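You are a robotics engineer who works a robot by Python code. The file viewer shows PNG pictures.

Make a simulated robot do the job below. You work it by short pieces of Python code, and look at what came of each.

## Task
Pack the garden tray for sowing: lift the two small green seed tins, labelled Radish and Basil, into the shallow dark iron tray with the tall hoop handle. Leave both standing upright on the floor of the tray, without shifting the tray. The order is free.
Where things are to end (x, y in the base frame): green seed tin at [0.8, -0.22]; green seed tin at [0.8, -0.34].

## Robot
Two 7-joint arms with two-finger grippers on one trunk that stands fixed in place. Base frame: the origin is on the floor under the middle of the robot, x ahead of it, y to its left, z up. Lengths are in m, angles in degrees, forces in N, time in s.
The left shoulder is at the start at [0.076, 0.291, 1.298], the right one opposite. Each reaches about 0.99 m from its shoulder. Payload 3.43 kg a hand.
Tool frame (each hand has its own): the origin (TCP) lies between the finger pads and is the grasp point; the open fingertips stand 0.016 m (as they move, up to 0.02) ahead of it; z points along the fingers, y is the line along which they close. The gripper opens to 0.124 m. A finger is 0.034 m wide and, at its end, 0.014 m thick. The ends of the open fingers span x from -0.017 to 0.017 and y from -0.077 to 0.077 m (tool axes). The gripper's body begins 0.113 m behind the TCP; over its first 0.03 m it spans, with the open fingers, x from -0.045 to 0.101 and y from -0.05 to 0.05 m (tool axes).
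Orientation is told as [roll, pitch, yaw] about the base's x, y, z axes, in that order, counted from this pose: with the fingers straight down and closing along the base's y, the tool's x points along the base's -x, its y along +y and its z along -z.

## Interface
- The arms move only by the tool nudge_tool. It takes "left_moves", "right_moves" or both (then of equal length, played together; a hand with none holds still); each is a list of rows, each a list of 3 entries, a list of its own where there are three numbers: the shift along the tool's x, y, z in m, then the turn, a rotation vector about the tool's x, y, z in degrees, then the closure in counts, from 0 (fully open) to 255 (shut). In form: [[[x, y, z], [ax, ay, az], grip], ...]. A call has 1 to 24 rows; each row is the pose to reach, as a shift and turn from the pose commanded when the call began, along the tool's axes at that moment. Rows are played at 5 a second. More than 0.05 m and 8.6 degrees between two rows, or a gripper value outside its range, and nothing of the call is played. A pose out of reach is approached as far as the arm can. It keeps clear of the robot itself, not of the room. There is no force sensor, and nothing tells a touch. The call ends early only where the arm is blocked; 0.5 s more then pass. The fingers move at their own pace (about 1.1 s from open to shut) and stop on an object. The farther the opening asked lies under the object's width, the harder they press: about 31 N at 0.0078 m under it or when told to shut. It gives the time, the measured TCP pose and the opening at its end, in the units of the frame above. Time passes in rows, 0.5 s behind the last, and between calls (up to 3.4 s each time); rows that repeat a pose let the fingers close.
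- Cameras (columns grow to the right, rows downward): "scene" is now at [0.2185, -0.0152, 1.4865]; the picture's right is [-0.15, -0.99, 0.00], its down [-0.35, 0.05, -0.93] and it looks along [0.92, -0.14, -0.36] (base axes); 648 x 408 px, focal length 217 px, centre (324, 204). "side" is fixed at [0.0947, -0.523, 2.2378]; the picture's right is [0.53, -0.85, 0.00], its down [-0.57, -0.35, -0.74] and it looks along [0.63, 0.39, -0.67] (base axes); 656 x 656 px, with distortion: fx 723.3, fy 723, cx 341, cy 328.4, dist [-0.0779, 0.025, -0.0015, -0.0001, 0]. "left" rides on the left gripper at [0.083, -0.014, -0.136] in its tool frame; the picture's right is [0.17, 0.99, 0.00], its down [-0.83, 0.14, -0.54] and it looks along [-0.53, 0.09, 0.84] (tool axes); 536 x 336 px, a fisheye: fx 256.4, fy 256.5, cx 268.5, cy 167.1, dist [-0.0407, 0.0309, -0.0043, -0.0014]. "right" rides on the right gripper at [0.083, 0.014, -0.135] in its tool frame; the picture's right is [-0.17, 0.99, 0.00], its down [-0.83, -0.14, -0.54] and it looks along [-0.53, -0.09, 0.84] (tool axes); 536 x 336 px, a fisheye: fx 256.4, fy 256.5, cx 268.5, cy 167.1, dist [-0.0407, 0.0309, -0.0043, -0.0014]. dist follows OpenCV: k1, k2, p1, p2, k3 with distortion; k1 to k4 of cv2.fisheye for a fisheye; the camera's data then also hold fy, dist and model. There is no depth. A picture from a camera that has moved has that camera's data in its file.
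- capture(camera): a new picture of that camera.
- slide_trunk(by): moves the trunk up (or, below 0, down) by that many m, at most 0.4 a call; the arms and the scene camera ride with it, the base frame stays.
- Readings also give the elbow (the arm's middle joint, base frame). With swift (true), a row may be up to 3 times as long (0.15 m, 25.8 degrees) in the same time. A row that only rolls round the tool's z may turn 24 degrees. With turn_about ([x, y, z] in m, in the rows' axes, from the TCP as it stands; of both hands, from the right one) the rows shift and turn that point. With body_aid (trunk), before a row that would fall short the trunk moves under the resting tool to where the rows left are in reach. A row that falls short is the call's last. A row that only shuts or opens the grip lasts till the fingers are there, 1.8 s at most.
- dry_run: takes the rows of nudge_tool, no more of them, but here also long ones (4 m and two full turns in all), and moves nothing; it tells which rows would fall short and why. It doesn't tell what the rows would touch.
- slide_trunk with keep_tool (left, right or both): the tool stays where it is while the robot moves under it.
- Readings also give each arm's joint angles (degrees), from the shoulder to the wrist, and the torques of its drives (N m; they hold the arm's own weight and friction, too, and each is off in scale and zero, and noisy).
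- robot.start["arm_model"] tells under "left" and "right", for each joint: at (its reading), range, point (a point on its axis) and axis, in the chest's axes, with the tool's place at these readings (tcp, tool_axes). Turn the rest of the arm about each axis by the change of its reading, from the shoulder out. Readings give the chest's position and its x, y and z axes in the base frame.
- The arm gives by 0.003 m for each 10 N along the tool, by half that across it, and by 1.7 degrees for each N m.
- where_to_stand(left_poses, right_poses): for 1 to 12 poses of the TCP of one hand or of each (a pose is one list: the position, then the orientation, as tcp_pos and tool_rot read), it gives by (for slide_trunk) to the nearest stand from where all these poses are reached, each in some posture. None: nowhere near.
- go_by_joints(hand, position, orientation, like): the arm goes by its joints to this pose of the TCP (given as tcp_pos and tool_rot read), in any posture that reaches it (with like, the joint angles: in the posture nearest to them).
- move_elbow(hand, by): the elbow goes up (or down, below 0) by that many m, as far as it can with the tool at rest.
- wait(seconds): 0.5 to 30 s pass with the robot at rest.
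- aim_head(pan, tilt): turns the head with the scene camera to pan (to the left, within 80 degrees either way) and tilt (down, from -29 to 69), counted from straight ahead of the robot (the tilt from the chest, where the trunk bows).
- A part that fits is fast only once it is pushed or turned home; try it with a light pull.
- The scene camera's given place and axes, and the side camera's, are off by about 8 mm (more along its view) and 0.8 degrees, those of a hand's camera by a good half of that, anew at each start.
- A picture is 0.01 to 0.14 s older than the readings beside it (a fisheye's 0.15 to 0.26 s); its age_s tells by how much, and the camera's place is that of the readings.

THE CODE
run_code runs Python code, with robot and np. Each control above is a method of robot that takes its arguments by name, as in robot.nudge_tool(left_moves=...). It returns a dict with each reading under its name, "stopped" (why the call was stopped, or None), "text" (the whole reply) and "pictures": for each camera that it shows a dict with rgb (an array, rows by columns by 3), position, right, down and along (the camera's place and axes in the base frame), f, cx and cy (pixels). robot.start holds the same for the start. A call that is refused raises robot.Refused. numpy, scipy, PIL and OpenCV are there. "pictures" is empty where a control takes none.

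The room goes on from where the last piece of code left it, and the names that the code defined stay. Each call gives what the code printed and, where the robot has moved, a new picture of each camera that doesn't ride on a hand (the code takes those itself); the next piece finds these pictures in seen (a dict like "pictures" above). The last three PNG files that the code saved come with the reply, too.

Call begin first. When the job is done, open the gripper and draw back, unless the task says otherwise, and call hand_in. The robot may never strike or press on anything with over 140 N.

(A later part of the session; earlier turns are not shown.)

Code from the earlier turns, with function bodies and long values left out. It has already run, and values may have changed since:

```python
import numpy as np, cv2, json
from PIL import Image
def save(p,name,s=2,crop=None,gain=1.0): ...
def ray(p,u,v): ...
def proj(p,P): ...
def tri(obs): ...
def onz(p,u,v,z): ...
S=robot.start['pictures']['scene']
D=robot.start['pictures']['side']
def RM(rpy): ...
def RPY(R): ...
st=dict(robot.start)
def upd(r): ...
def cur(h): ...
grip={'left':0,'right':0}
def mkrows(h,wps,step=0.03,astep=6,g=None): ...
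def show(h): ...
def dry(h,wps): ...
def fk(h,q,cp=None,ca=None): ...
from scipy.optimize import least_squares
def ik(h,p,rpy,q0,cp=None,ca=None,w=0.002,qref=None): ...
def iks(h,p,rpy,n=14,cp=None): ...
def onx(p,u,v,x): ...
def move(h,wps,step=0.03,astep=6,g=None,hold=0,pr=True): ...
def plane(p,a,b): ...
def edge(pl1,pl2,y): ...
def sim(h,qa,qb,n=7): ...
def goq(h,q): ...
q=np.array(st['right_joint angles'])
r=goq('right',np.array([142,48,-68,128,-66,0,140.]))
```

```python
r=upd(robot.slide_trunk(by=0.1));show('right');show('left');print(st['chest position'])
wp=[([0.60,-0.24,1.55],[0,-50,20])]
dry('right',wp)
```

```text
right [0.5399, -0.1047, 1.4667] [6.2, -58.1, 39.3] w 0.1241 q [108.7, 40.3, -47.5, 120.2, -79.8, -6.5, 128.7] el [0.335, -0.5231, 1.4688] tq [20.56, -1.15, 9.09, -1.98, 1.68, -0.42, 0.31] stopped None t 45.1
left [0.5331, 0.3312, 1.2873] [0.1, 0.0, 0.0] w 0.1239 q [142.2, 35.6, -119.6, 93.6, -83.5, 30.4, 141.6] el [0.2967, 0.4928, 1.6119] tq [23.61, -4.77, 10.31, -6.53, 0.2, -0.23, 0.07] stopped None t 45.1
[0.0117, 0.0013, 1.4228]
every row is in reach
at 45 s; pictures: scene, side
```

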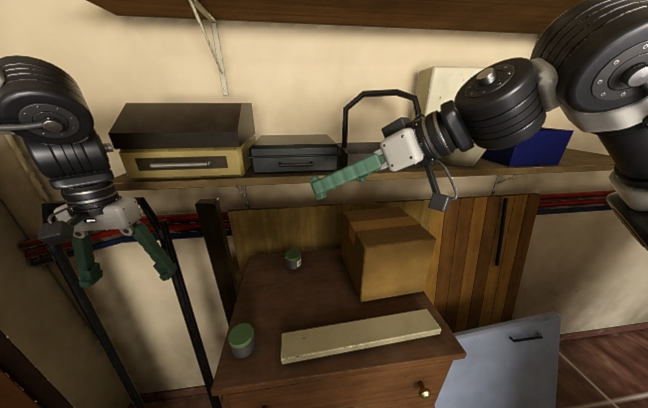

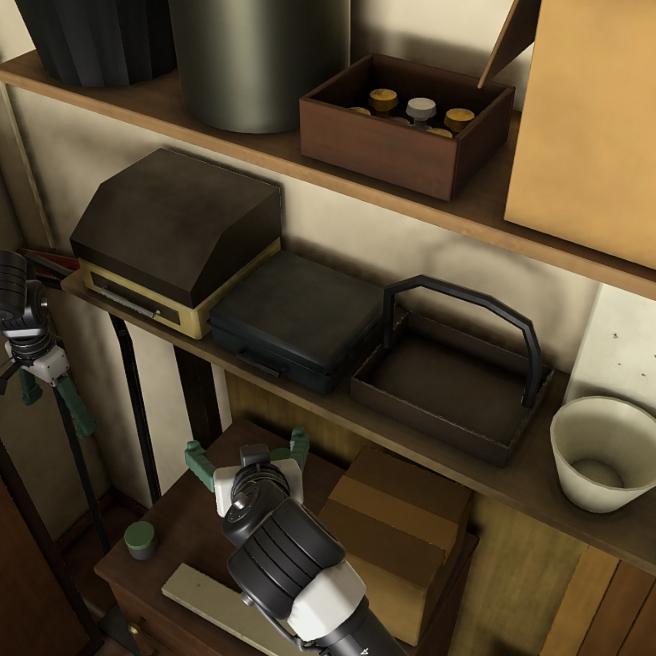

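```python
def cap(c):
    return robot.capture(camera=c)['pictures'][c]
move('right',[([0.60,-0.22,1.55],[0,-50,20])],hold=2)
T1=cap('right');save(T1,'a.png',2,gain=1.5)
move('right',[([0.66,-0.34,1.57],[0,-45,10])],hold=2)
T2=cap('right');save(T2,'b.png',2,gain=1.5)
```

```text
right [0.5974, -0.2196, 1.5533] [0.2, -49.7, 19.6] w 0.1241 q [148.3, 41.5, -88.2, 101.3, -77.3, 5.3, 137.2] el [0.2491, -0.523, 1.6361] tq [17.98, -5.95, 9.22, -4.01, 1.27, -0.69, 0.33] stopped None t 47.2
right [0.6572, -0.3405, 1.5698] [0.0, -45.3, 10.0] w 0.1241 q [154.4, 40.4, -103.7, 80.7, -76.6, 11.7, 123.8] el [0.2306, -0.5168, 1.6561] tq [19.55, -8.43, 8.74, -3.51, 1.46, -0.5, 0.33] stopped None t 49.1
at 49 s; pictures: scene, side, a.png, b.png
```

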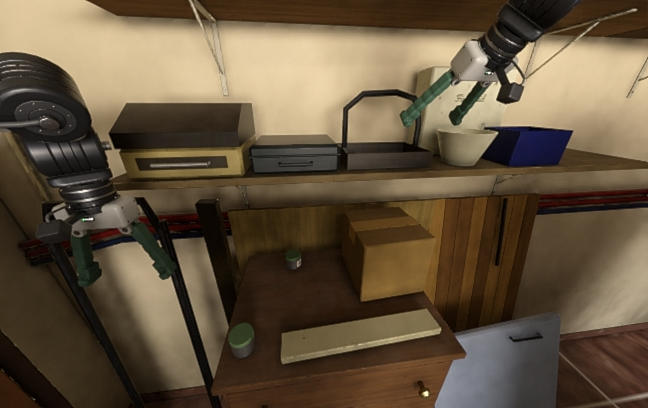

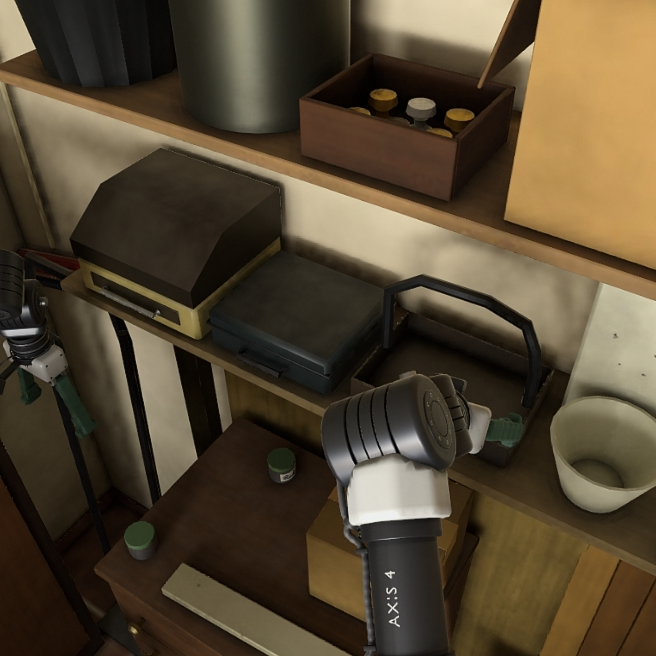

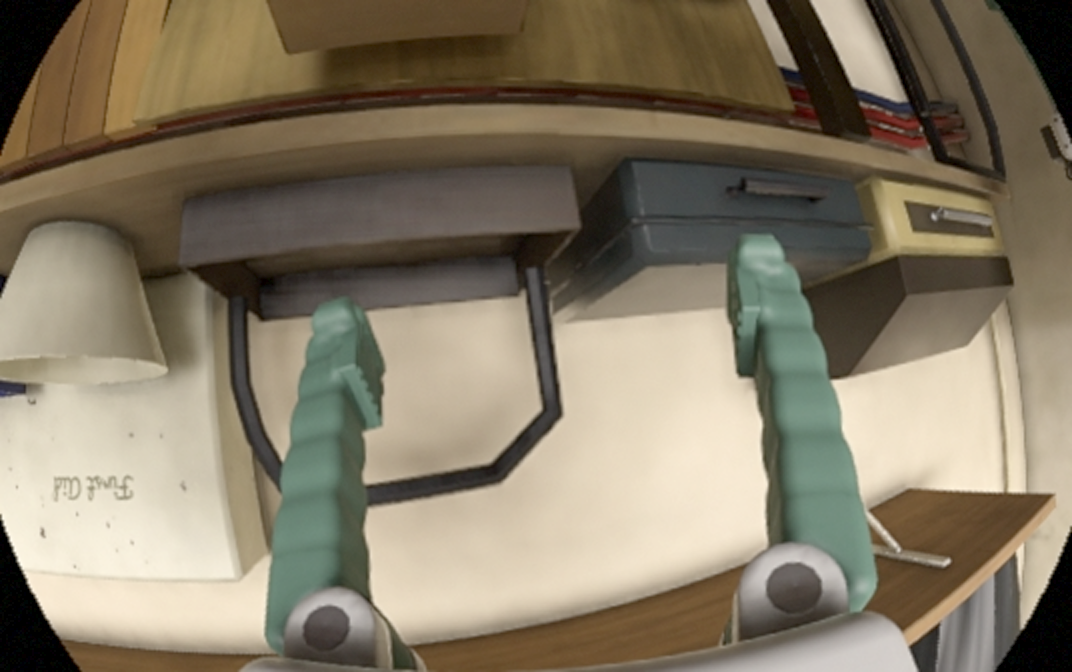

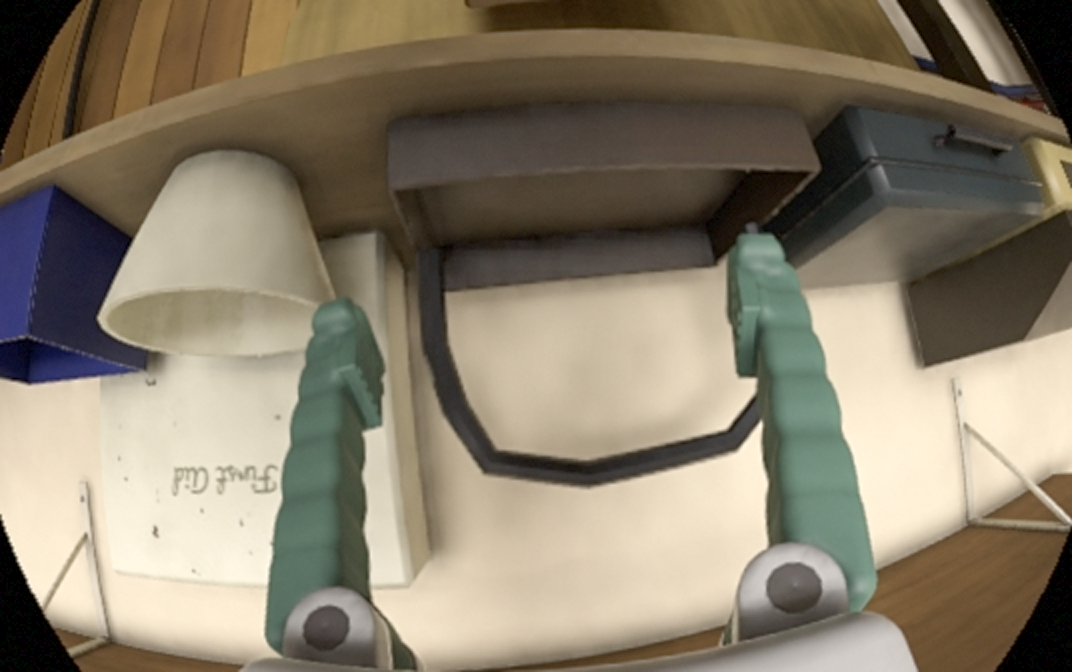

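```python
def h(p,u,v): return (p,u/2-.25,v/2-.25)
pts={'FL top':[h(T1,580,229),h(T2,820,171),h(D,701,758),h(S,708,250)],
'FL bot':[h(T1,571,167),h(T2,800,111),h(D,702,798),h(S,707,290)],
'FR top':[h(T1,180,265),h(T2,388,189),h(D,1018,896),h(S,908,250)],
'FR bot':[h(T1,186,199),h(T2,391,122),h(D,1007,934),h(S,905,289)],
'BL top':[h(T1,519,295),h(T2,716,265),h(D,815,622)],
'BL floor':[h(T1,515,256),h(T2,707,227),h(D,812,660)],
'hoop top L':[h(T1,497,474),h(T2,734,443),h(D,842,562)],
}
for k,o in pts.items(): print(k,'hand',tri(o[:2]),'all',tri(o))
print('L post',[onx(T1,u/2,v/2,0.806) for u,v in[(526,275),(546,275),(541,405),(563,410)]])
print('R post',[onx(T2,u/2,v/2,0.806) for u,v in[(419,255),(441,255),(423,345),(445,340),(494,452),(592,462)]])
```

```text
FL top hand (array([ 0.7322, -0.1487,  1.4717]), [0.0004, 0.0004]) all (array([ 0.723 , -0.154 ,  1.4784]), [0.0031, 0.0032, 0.0064, 0.0041])
FL bot hand (array([ 0.7277, -0.1496,  1.4291]), [0.0009, 0.0009]) all (array([ 0.7213, -0.1543,  1.4359]), [0.0031, 0.0029, 0.0066, 0.0043])
FR top hand (array([ 0.7307, -0.4028,  1.4728]), [0.0009, 0.0009]) all (array([ 0.7211, -0.399 ,  1.4793]), [0.0028, 0.0026, 0.007, 0.0048])
FR bot hand (array([ 0.7298, -0.4017,  1.4292]), [0.0006, 0.0006]) all (array([ 0.7191, -0.3989,  1.4371]), [0.0035, 0.001, 0.0089, 0.0093])
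BL top hand (array([ 0.9049, -0.1532,  1.4716]), [0.0007, 0.0007]) all (array([ 0.9166, -0.1467,  1.4689]), [0.0035, 0.002, 0.0045])
BL floor hand (array([ 0.9083, -0.1515,  1.4322]), [0.0004, 0.0004]) all (array([ 0.9135, -0.1476,  1.4306]), [0.0025, 0.0017, 0.0039])
hoop top L hand (array([ 0.8218, -0.206 ,  1.6242]), [0.0, 0.0]) all (array([ 0.8181, -0.2063,  1.6239]), [0.0003, 0.0014, 0.0017])
L post [array([ 0.806 , -0.1683,  1.4805]), array([ 0.806 , -0.1528,  1.4815]), array([ 0.806 , -0.1696,  1.5775]), array([ 0.806 , -0.1537,  1.5832])]
R post [array([ 0.806 , -0.3987,  1.4799]), array([ 0.806 , -0.3844,  1.4817]), array([ 0.806 , -0.3995,  1.5389]), array([ 0.806 , -0.3857,  1.5372]), array([ 0.806 , -0.3633,  1.6074]), array([ 0.806 , -0.3065,  1.6204])]
at 49 s; pictures: none, as the robot has not moved
```

```python
wp=[([0.58,-0.2,1.5],[0,-45,22]),([0.56,-0.04,1.35],[0,-45,25]),([0.6,-0.02,1.21],[0,-45,18])]
dry('right',wp)
move('right',wp,step=0.035,hold=1)
B1=cap('right');save(B1,'a.png',2,gain=1.5)
```

```text
every row is in reach
right [0.6009, -0.0225, 1.2082] [-0.4, -45.0, 18.4] w 0.1241 q [123.9, 13.6, -109.4, 110.1, -59.8, -29.8, 165.9] el [0.3896, -0.3516, 1.5437] tq [23.3, 1.66, 9.94, -2.1, 0.51, -0.84, 0.28] stopped None t 53.2
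at 53 s; pictures: scene, side, a.png
```

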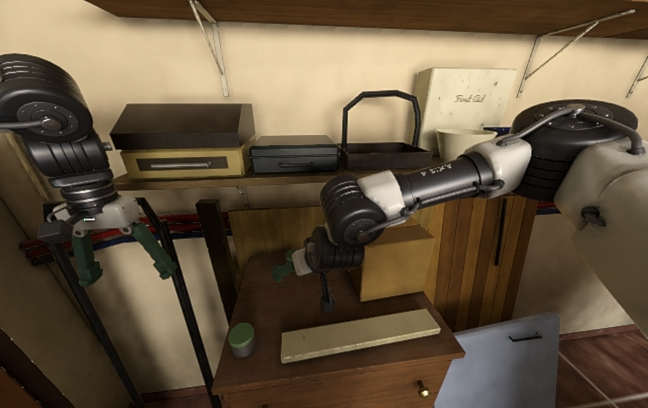

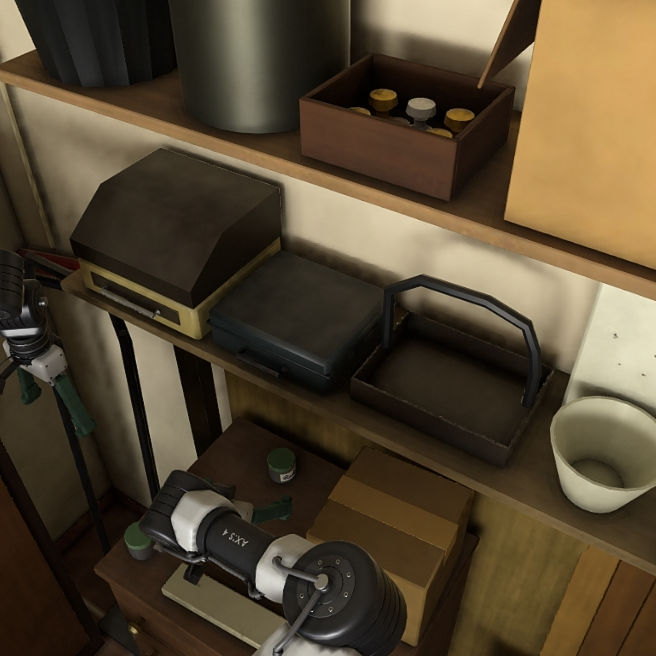

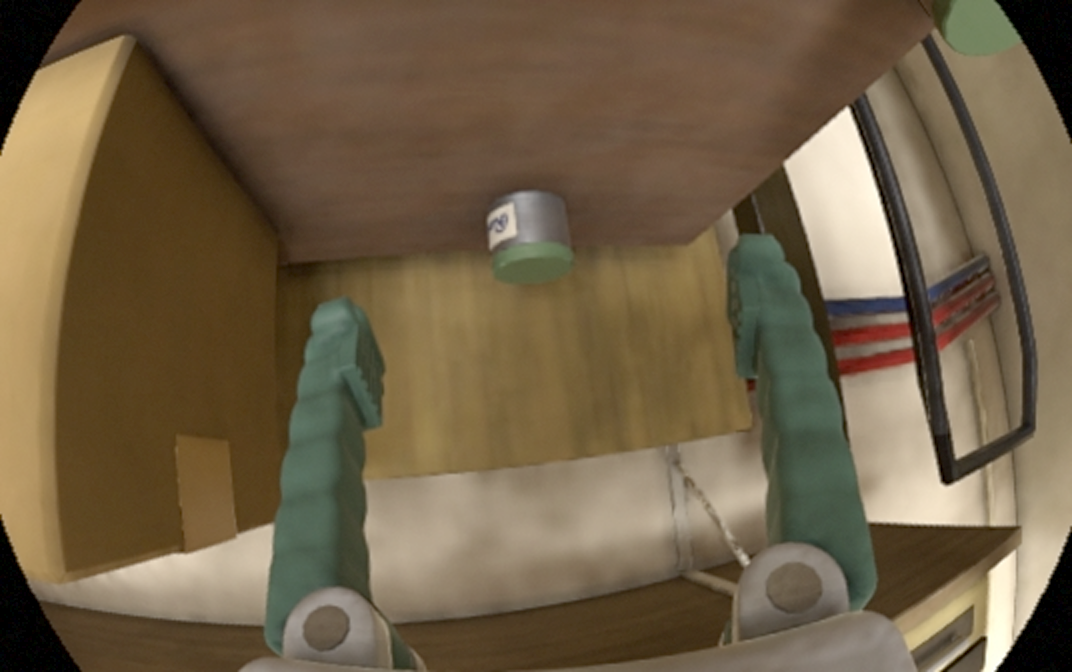

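```python
move('right',[([0.69,-0.045,1.2],[0,-45,30])],hold=2)
B2=cap('right');save(B2,'a.png',2,gain=1.5)
move('right',[([0.70,0.02,1.17],[0,-45,18])],hold=2)
B3=cap('right');save(B3,'b.png',2,gain=1.5)
im=np.hstack([cv2.resize(b['rgb'][40:180,200:370],None,fx=4,fy=4,interpolation=cv2.INTER_CUBIC)[::-1,::-1] for b in(B2,B3)]);Image.fromarray(im).save('c.png')
```

```text
right [0.6899, -0.0438, 1.2023] [-0.1, -45.2, 29.7] w 0.1241 q [119.1, 21.4, -111.1, 95.1, -40.7, -17.9, 131.8] el [0.3875, -0.4019, 1.5074] tq [26.05, -0.47, 10.95, -1.9, 1.25, -0.62, 0.34] stopped None t 54.9
right [0.6994, 0.0218, 1.1706] [0.4, -45.0, 17.8] w 0.1241 q [115.8, 6.6, -110.9, 85.1, -48.9, -25.0, 148.2] el [0.4068, -0.3051, 1.4892] tq [27.02, 1.42, 10.16, -1.95, 1.02, -0.68, 0.27] stopped None t 56.1
at 56 s; pictures: scene, side, a.png, b.png, c.png
```

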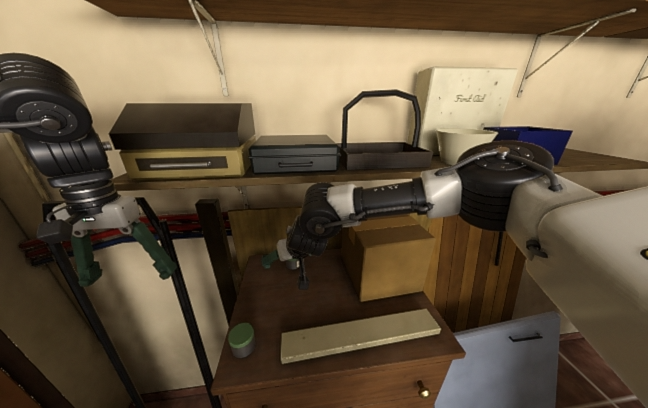

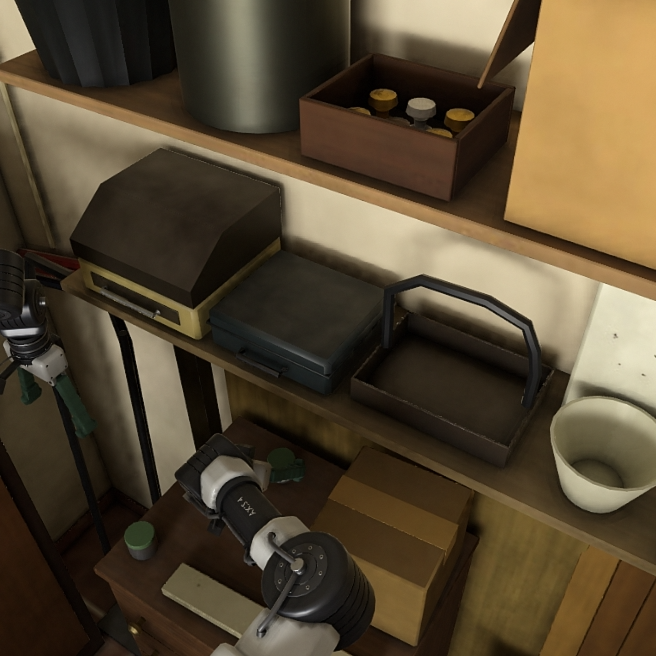

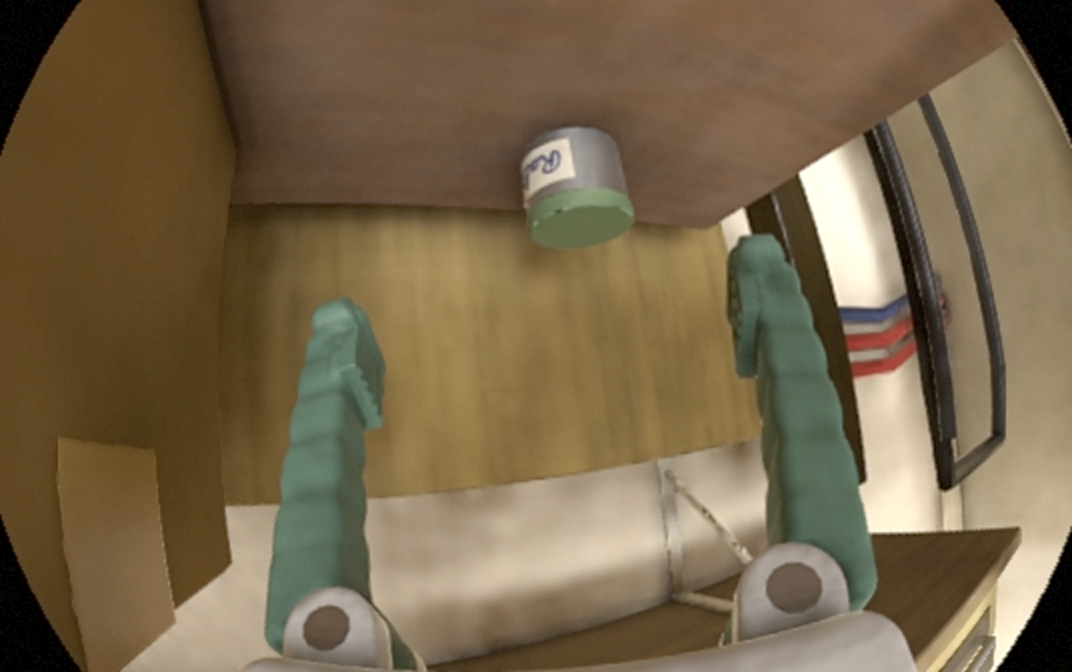

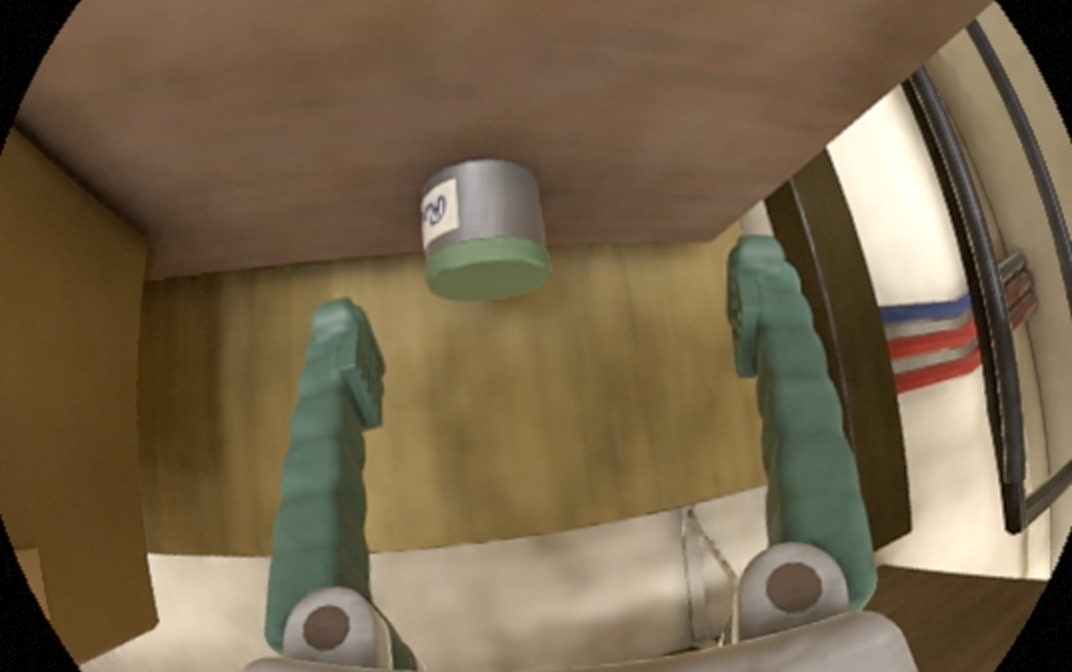

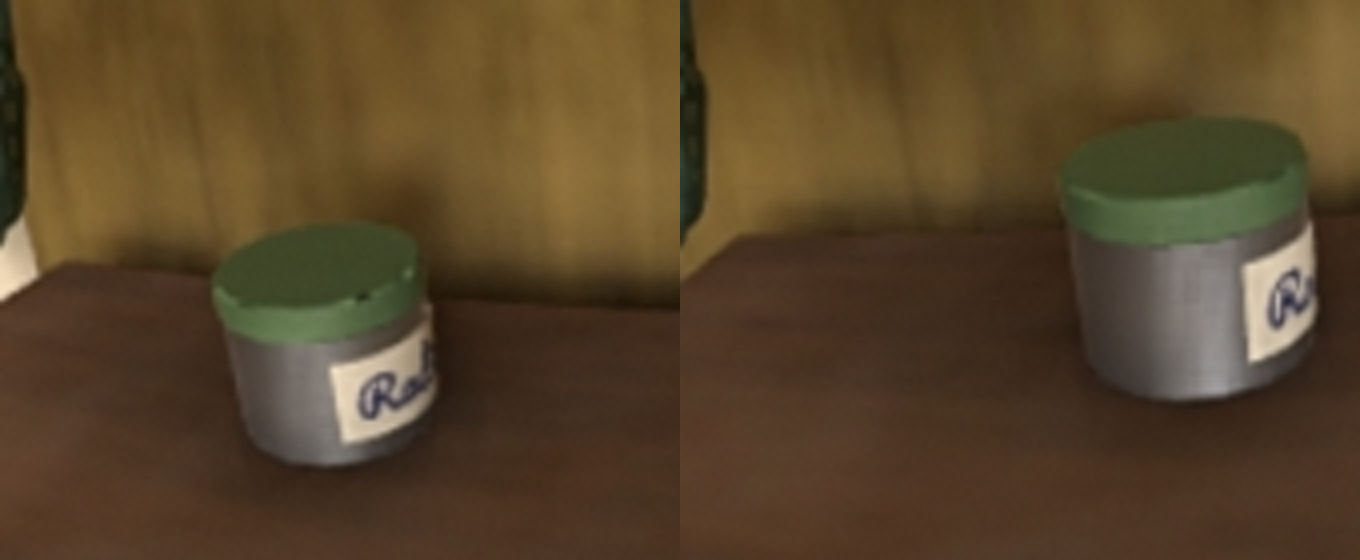

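```python
print('top',tri([h(B1,533,267),h(B2,581,226),h(B3,489,279)]))
print('label corner top',tri([h(B1,518,235),h(B2,575,176),h(B3,459,227)]))
print('label corner bot',tri([h(B1,514,203),h(B2,568,138),h(B3,456,179)]))
def cyl(c,r,z,n=180):
    a=np.linspace(0,2*np.pi,n);return np.c_[c[0]+r*np.cos(a),c[1]+r*np.sin(a),np.full(n,z)]
def fitc(obs,x0):
    # obs: pic, lid umin, umax, lid vmax(far top edge), vmin (near bottom edge), in 2x px
    def res(x):
        o=[]
        for p,a,b,c,d in obs:
            t=proj(p,cyl(x[:2],x[2],x[3]))*2+.5;bt=proj(p,cyl(x[:2],x[2]-0.0012,x[4]))*2+.5
            o+=[t[:,0].min()-a,t[:,0].max()-b,t[:,1].max()-c,bt[:,1].min()-d]
        return o
    s=least_squares(res,x0,x_scale=0.001,diff_step=1e-4);print(s.x.round(4),np.round(s.fun,1));return s.x
xB=fitc([(B1,492,574,284,190),(B2,527,634,249,126),(B3,426,551,302,159)],[0.76,0.013,0.025,1.135,1.09])
def over(p,x,name,s=2):
    im=cv2.resize(p['rgb'],None,fx=s,fy=s,interpolation=cv2.INTER_CUBIC);im=(255*(im/255.)**(1/1.5)).astype(np.uint8)
    for xx in np.atleast_2d(x):
      for z in xx[3:5]:
        for u,v in proj(p,cyl(xx[:2],xx[2],z,40))*s+(s-1)/2: cv2.circle(im,(int(round(u)),int(round(v))),1,(255,0,0),-1)
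    Image.fromarray(im).save(name)
over(B3,xB,'a.png')
print('table back corner',tri([h(B1,688,244),h(B2,708,228),h(B3,709,241)]))
```

```text
top (array([0.7511, 0.0153, 1.1331]), [0.001, 0.0007, 0.0003])
label corner top (array([0.7273, 0.0024, 1.1198]), [0.0003, 0.0001, 0.0002])
label corner bot (array([0.7275, 0.0023, 1.0977]), [0.0001, 0.0001, 0.0])
[0.7509 0.015  0.0267 1.135  1.0896] [-0.2  0.7  0.8  0.1  0.7 -1.  -0.5 -0.2 -0.5  0.4 -0.2  0.1]
table back corner (array([0.8151, 0.1715, 1.0897]), [0.0005, 0.0005, 0.0006])
at 56 s; pictures: a.png
```

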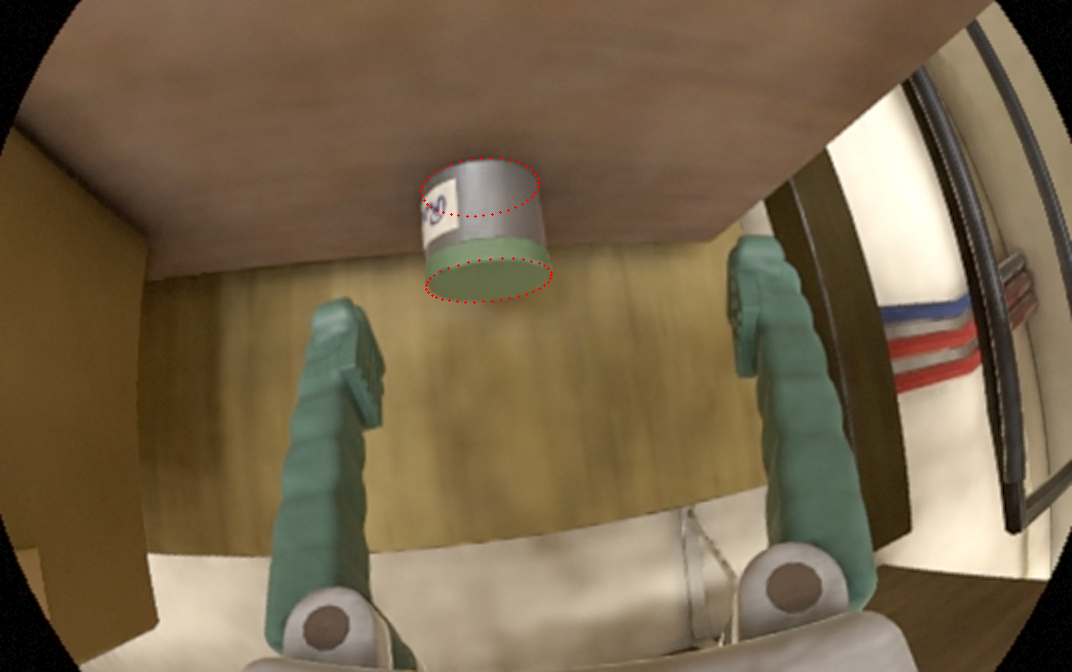

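```python
def toolproj(p,hnd,pts):
    P,R=cur(hnd);return (proj(p,P+np.array(pts)@R.T)*2+.5).round(0)
print(toolproj(B3,'right',[[0,0.069,0.016],[0,-0.069,0.016],[0,0,0]]))
move('right',[([0.712,0.002,1.165],[0,-45,18])],step=0.01,g=60,hold=3)
move('right',[([0.751,0.015,1.126],[0,-45,18])],step=0.01,hold=3)
B4=cap('right');over(B4,xB,'a.png');print(toolproj(B4,'right',[[0,0,0]]))
```

```text
[[735. 281.]
 [353. 336.]
 [538. 333.]]
right [0.7127, -0.0002, 1.1633] [-0.4, -44.8, 18.4] w 0.095 q [115.0, 8.7, -111.5, 84.1, -47.1, -24.2, 144.9] el [0.409, -0.3207, 1.4858] tq [27.69, 0.37, 10.45, -2.14, 0.94, -0.7, 0.35] stopped None t 57.4
right [0.7505, 0.014, 1.1281] [0.3, -44.9, 17.8] w 0.095 q [110.5, 4.3, -113.5, 72.0, -41.3, -21.0, 138.8] el [0.4125, -0.2875, 1.4554] tq [28.59, 0.94, 9.61, -1.91, 1.26, -0.67, 0.33] stopped None t 59.3
[[531. 330.]]
at 59 s; pictures: scene, side, a.png
```

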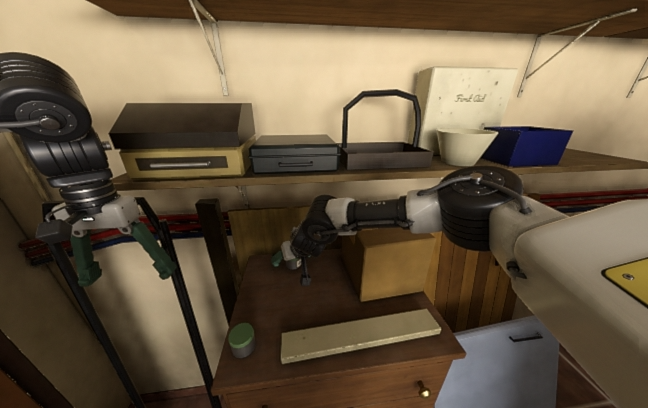

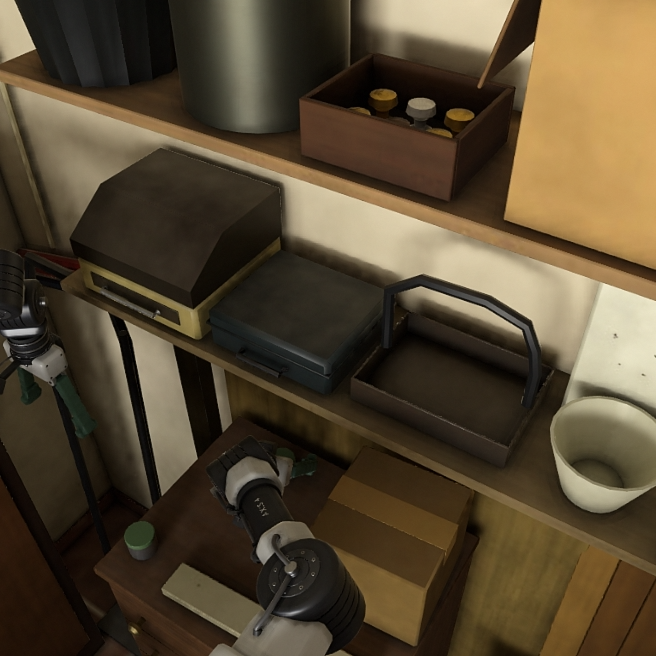

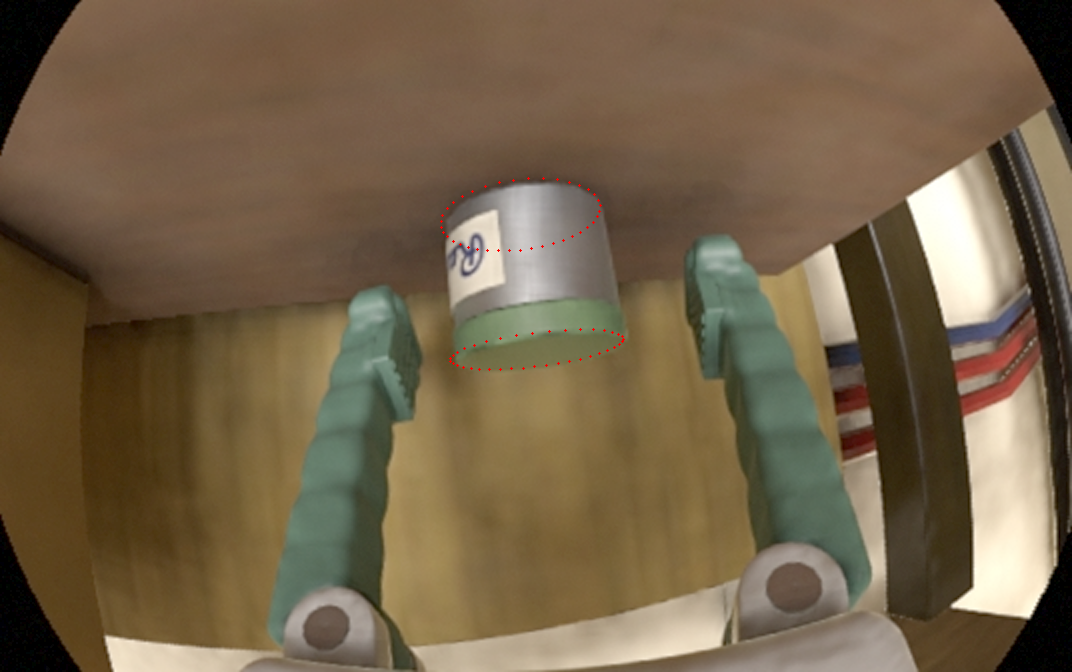

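```python
move('right',[([0.7525,0.011,1.123],[0,-45,18])],step=0.01,hold=2)
def setgrip(hnd,gs):
    r=upd(robot.nudge_tool(**{hnd+'_moves':[[[0,0,0],[0,0,0],int(g)] for g in gs]}));grip[hnd]=int(gs[-1]);show(hnd)
setgrip('right',[100,125,140,155,175,190,190])
B5=cap('right');over(B5,xB,'a.png');gB=cur('right')
move('right',[([0.7525,0.011,1.16],[0,-45,18])],step=0.01,hold=2)
B6=cap('right');save(B6,'b.png',2,gain=1.5)
```

```text
right [0.7541, 0.0131, 1.1219] [0.3, -44.9, 17.8] w 0.095 q [109.9, 4.4, -113.7, 71.6, -40.6, -21.1, 138.1] el [0.4161, -0.2889, 1.4479] tq [28.88, 0.83, 9.81, -2.15, 1.16, -0.57, 0.33] stopped None t 60.0
right [0.7543, 0.013, 1.1218] [0.3, -45.0, 17.9] w 0.0458 q [109.8, 4.5, -113.6, 71.4, -40.7, -21.1, 137.9] el [0.413, -0.2898, 1.4477] tq [28.33, 0.66, 9.85, -1.91, 1.31, -0.47, 0.28] stopped None t 62.8
right [0.7523, 0.0116, 1.1592] [-0.7, -45.3, 18.4] w 0.0458 q [113.2, 5.0, -112.2, 73.6, -44.1, -20.2, 139.7] el [0.4127, -0.2936, 1.4706] tq [29.43, 0.62, 10.07, -2.9, 1.12, -0.62, 0.33] stopped None t 64.3
at 64 s; pictures: scene, side, a.png, b.png
```

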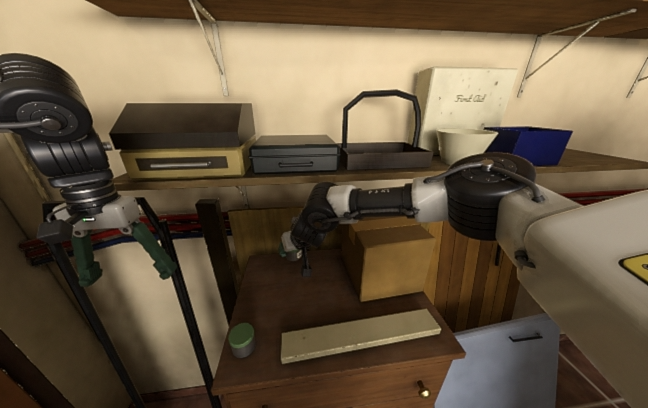

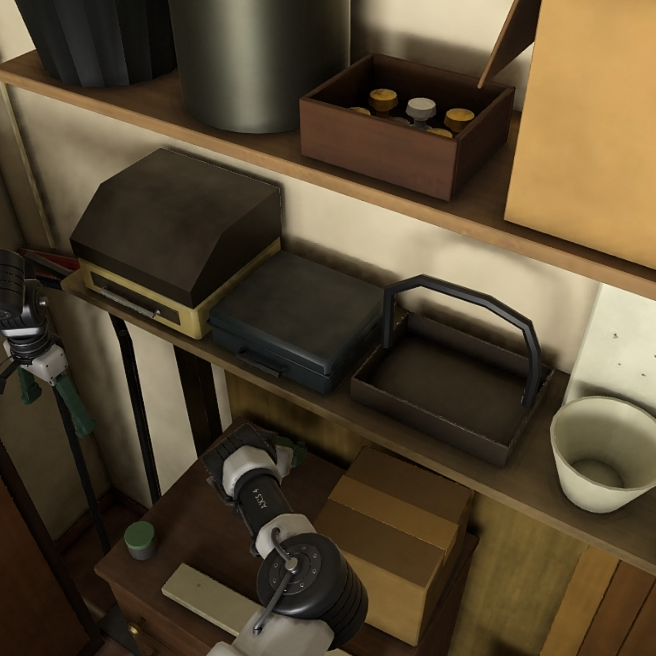

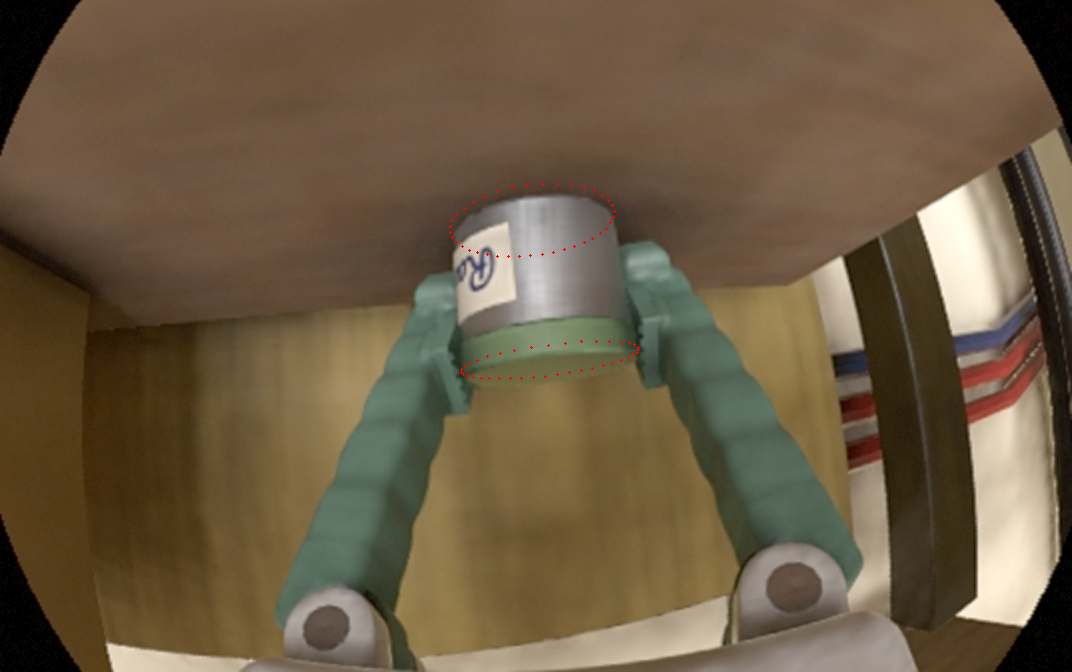

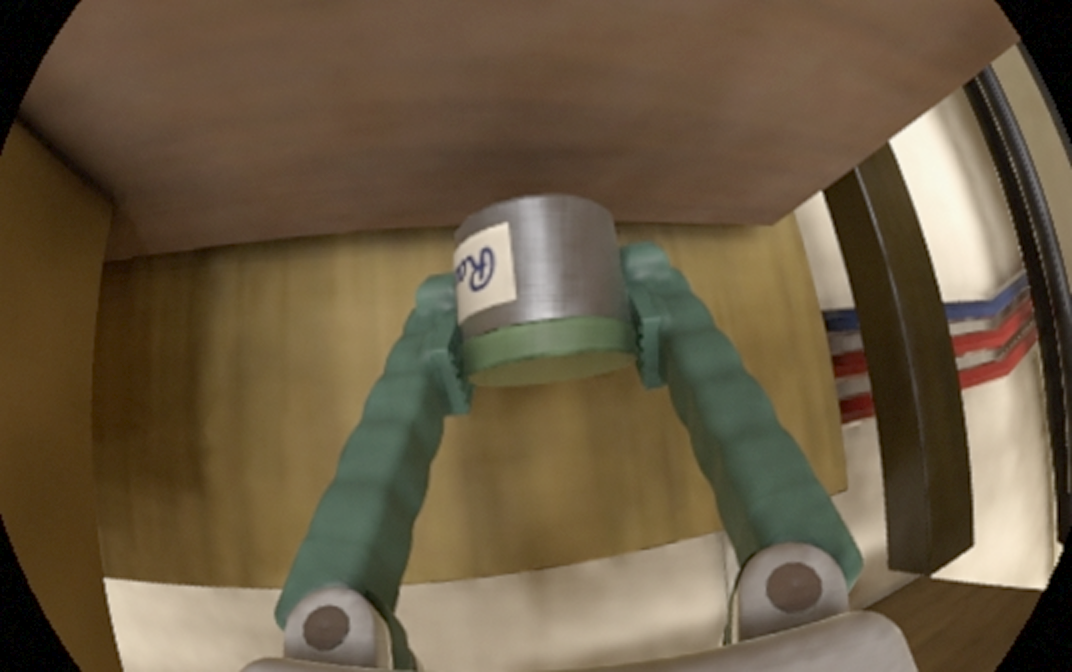

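```python
wp=[([0.6,-0.02,1.22],[0,-45,22]),([0.56,-0.05,1.35],[0,-45,27]),([0.58,-0.18,1.49],[0,-45,22])]
dry('right',wp+[([0.66,-0.235,1.535],[0,-45,14]),([0.797,-0.227,1.525],[0,-45,10]),([0.797,-0.227,1.46],[0,-45,10])])
move('right',wp,step=0.025,hold=1)
move('right',[([0.66,-0.24,1.535],[0,-45,12])],step=0.02,hold=2)
P1=cap('right');save(P1,'a.png',2,gain=1.5)
```

```text
every row is in reach
right [0.5816, -0.1796, 1.4925] [0.1, -45.1, 21.8] w 0.0458 q [148.0, 38.8, -95.9, 108.1, -71.0, 6.0, 144.2] el [0.2525, -0.5059, 1.6463] tq [18.07, -4.41, 9.26, -5.23, 1.1, -0.67, 0.26] stopped None t 69.2
right [0.6609, -0.2421, 1.5335] [0.0, -44.5, 12.0] w 0.0458 q [149.2, 34.0, -100.8, 87.0, -73.9, 7.5, 135.1] el [0.2653, -0.4781, 1.657] tq [21.19, -4.18, 9.5, -4.28, 1.41, -0.66, 0.34] stopped None t 70.9
at 71 s; pictures: scene, side, a.png
```

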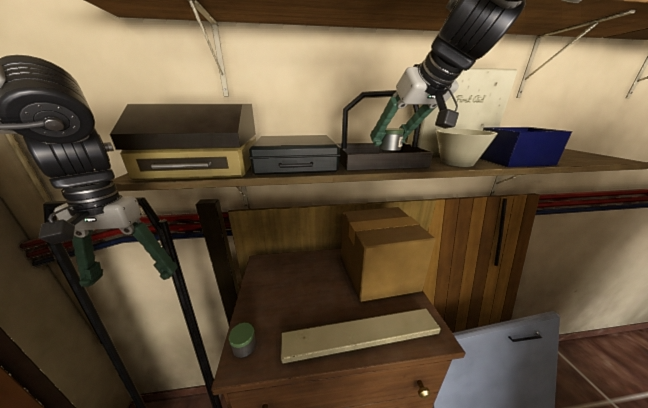

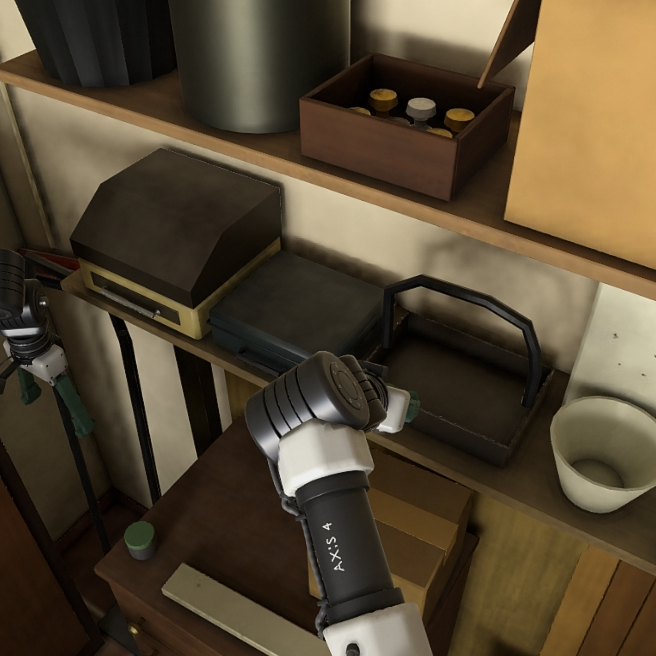

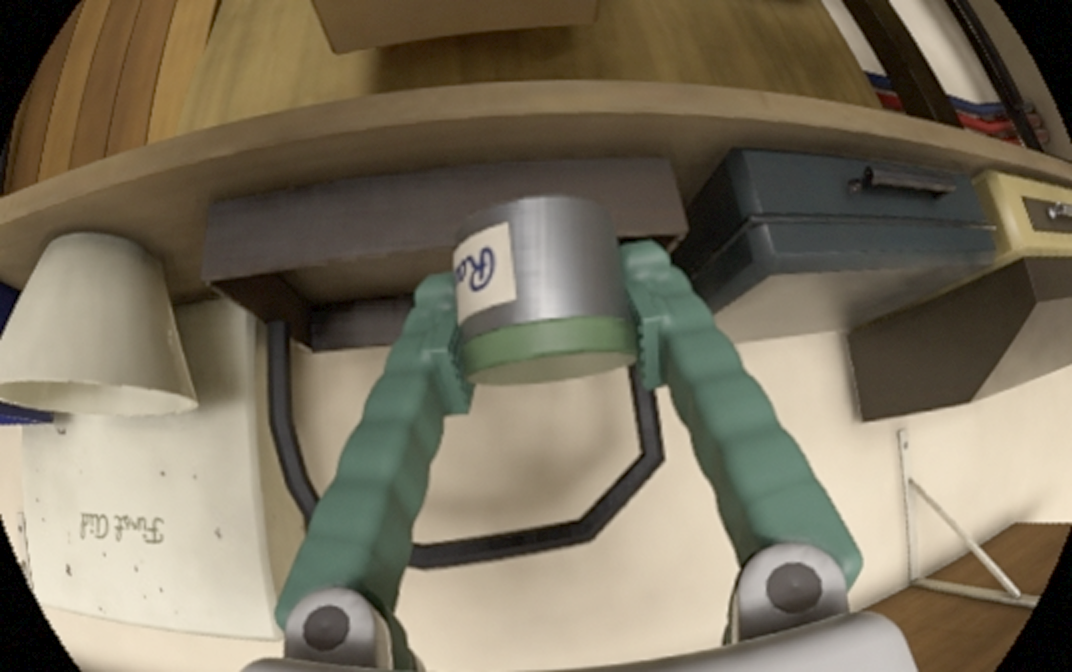

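```python
move('right',[([0.775,-0.232,1.527],[0,-45,10])],step=0.015,hold=2)
P2=cap('right');save(P2,'a.png',2,gain=1.5)
upd(robot.aim_head(pan=-18,tilt=0))
P2s=cap('scene');save(P2s,'b.png',4,crop=(200,60,450,300),gain=1.5)
print(fk('right',st['right_joint angles'])[2].round(3))
```

```text
right [0.7754, -0.2317, 1.5262] [-0.2, -45.2, 10.2] w 0.0458 q [141.9, 20.1, -106.1, 57.8, -67.4, 10.3, 122.6] el [0.3219, -0.3939, 1.6444] tq [26.24, -1.55, 8.11, -3.55, 1.67, -0.41, 0.3] stopped None t 73.2
[[ 0.028 -0.215  1.419]
 [ 0.028 -0.29   1.419]
 [ 0.112 -0.33   1.488]
 [ 0.322 -0.393  1.647]
 [ 0.541 -0.259  1.749]
 [ 0.604 -0.26   1.699]
 [ 0.642 -0.253  1.66 ]]
at 74 s; pictures: scene, side, a.png, b.png
```

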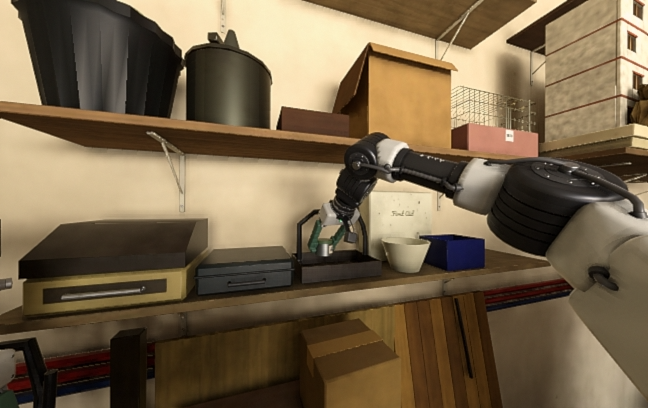

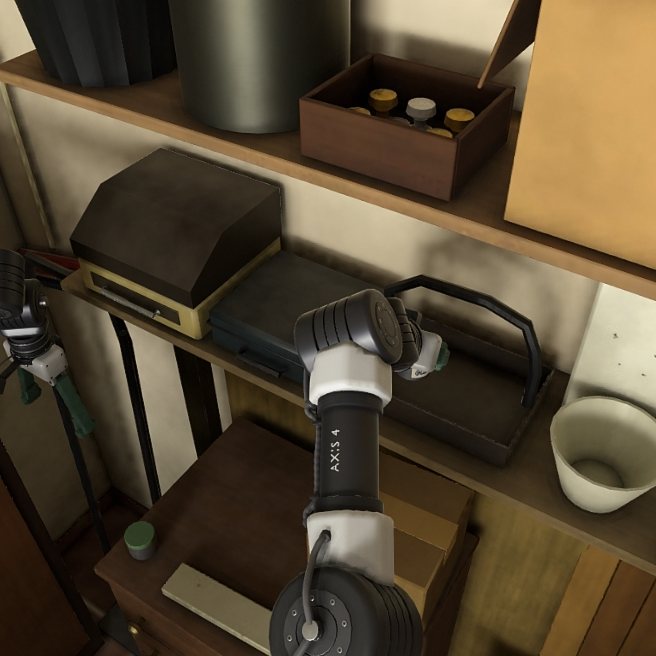

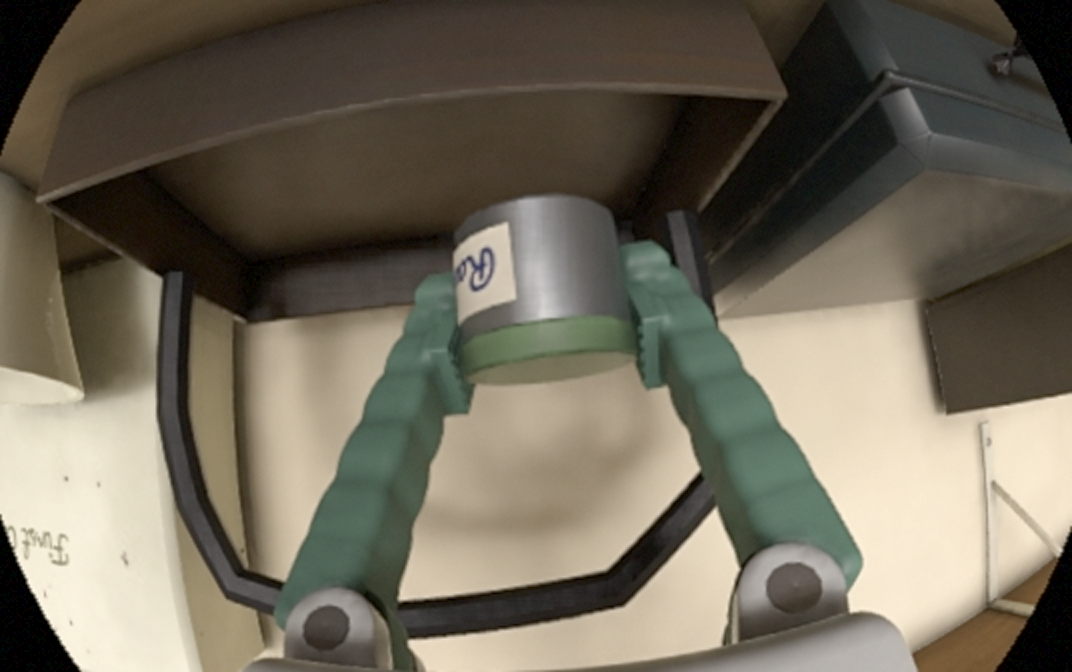

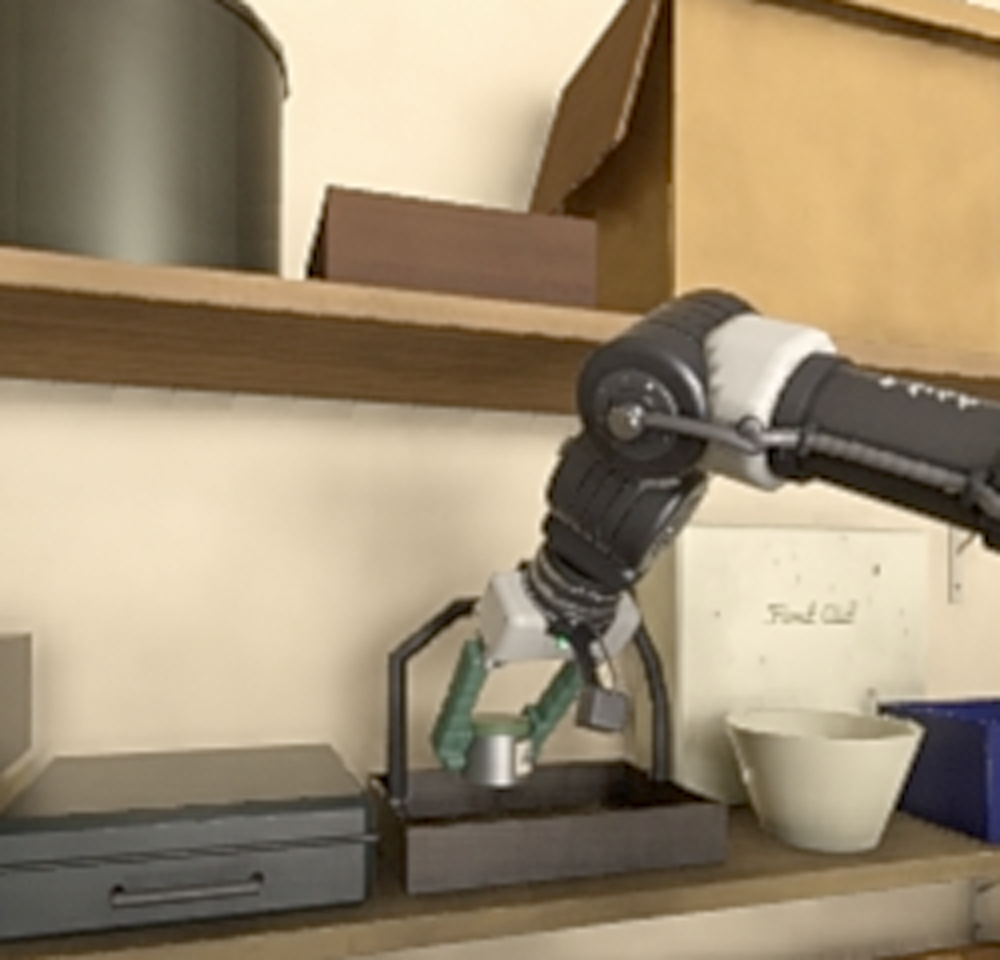

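```python
print('BR floor',tri([h(T1,260,281),h(T2,442,248),h(P1,311,308),h(P2,247,261)]))
print('BR top',tri([h(T1,260,320),h(P1,312,351),h(P2,246,322)]))
print('FL top',tri([h(T1,580,229),h(T2,820,171),h(P1,689,232),h(P2,787,97)]))
print('FR top',tri([h(T1,180,265),h(T2,388,189),h(P1,202,279),h(P2,36,201)]))
print('FR bot',tri([h(T1,186,199),h(T2,391,122),h(P1,209,203),h(P2,68,98)]))
print('Lpost inner bot',tri([h(T1,526,268),h(P2,667,212)]))
print('floor edges',[onx(P2,u/2,v/2,0.82) for u,v in[(190,215),(655,165)]])
move('right',[([0.797,-0.227,1.505],[0,-45,10]),([0.797,-0.227,1.477],[0,-45,10])],step=0.008,hold=2)
P3=cap('right');save(P3,'a.png',2,gain=1.5)
P3s=cap('scene');save(P3s,'b.png',6,crop=(270,180,420,300),gain=1.5)
```

```text
BR floor (array([ 0.88  , -0.3911,  1.444 ]), [0.0007, 0.0008, 0.0008, 0.0014])
BR top (array([ 0.8942, -0.3964,  1.4762]), [0.0002, 0.0005, 0.0004])
FL top (array([ 0.7272, -0.1508,  1.4734]), [0.0006, 0.0018, 0.0003, 0.0017])
FR top (array([ 0.7242, -0.4006,  1.4756]), [0.0016, 0.0014, 0.0008, 0.0009])
FR bot (array([ 0.7223, -0.3996,  1.4331]), [0.0019, 0.0015, 0.0011, 0.0008])
Lpost inner bot (array([ 0.805, -0.168,  1.475]), [0.0002, 0.0002])
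floor edges [array([ 0.82  , -0.3952,  1.4394]), array([ 0.82 , -0.162,  1.443])]
right [0.7965, -0.2259, 1.4787] [0.7, -44.9, 9.6] w 0.0458 q [137.1, 20.3, -107.3, 58.7, -62.8, 8.3, 124.0] el [0.3338, -0.3964, 1.6252] tq [27.65, -2.06, 8.52, -4.05, 1.51, -0.49, 0.3] stopped None t 76.8
at 77 s; pictures: scene, side, a.png, b.png
```

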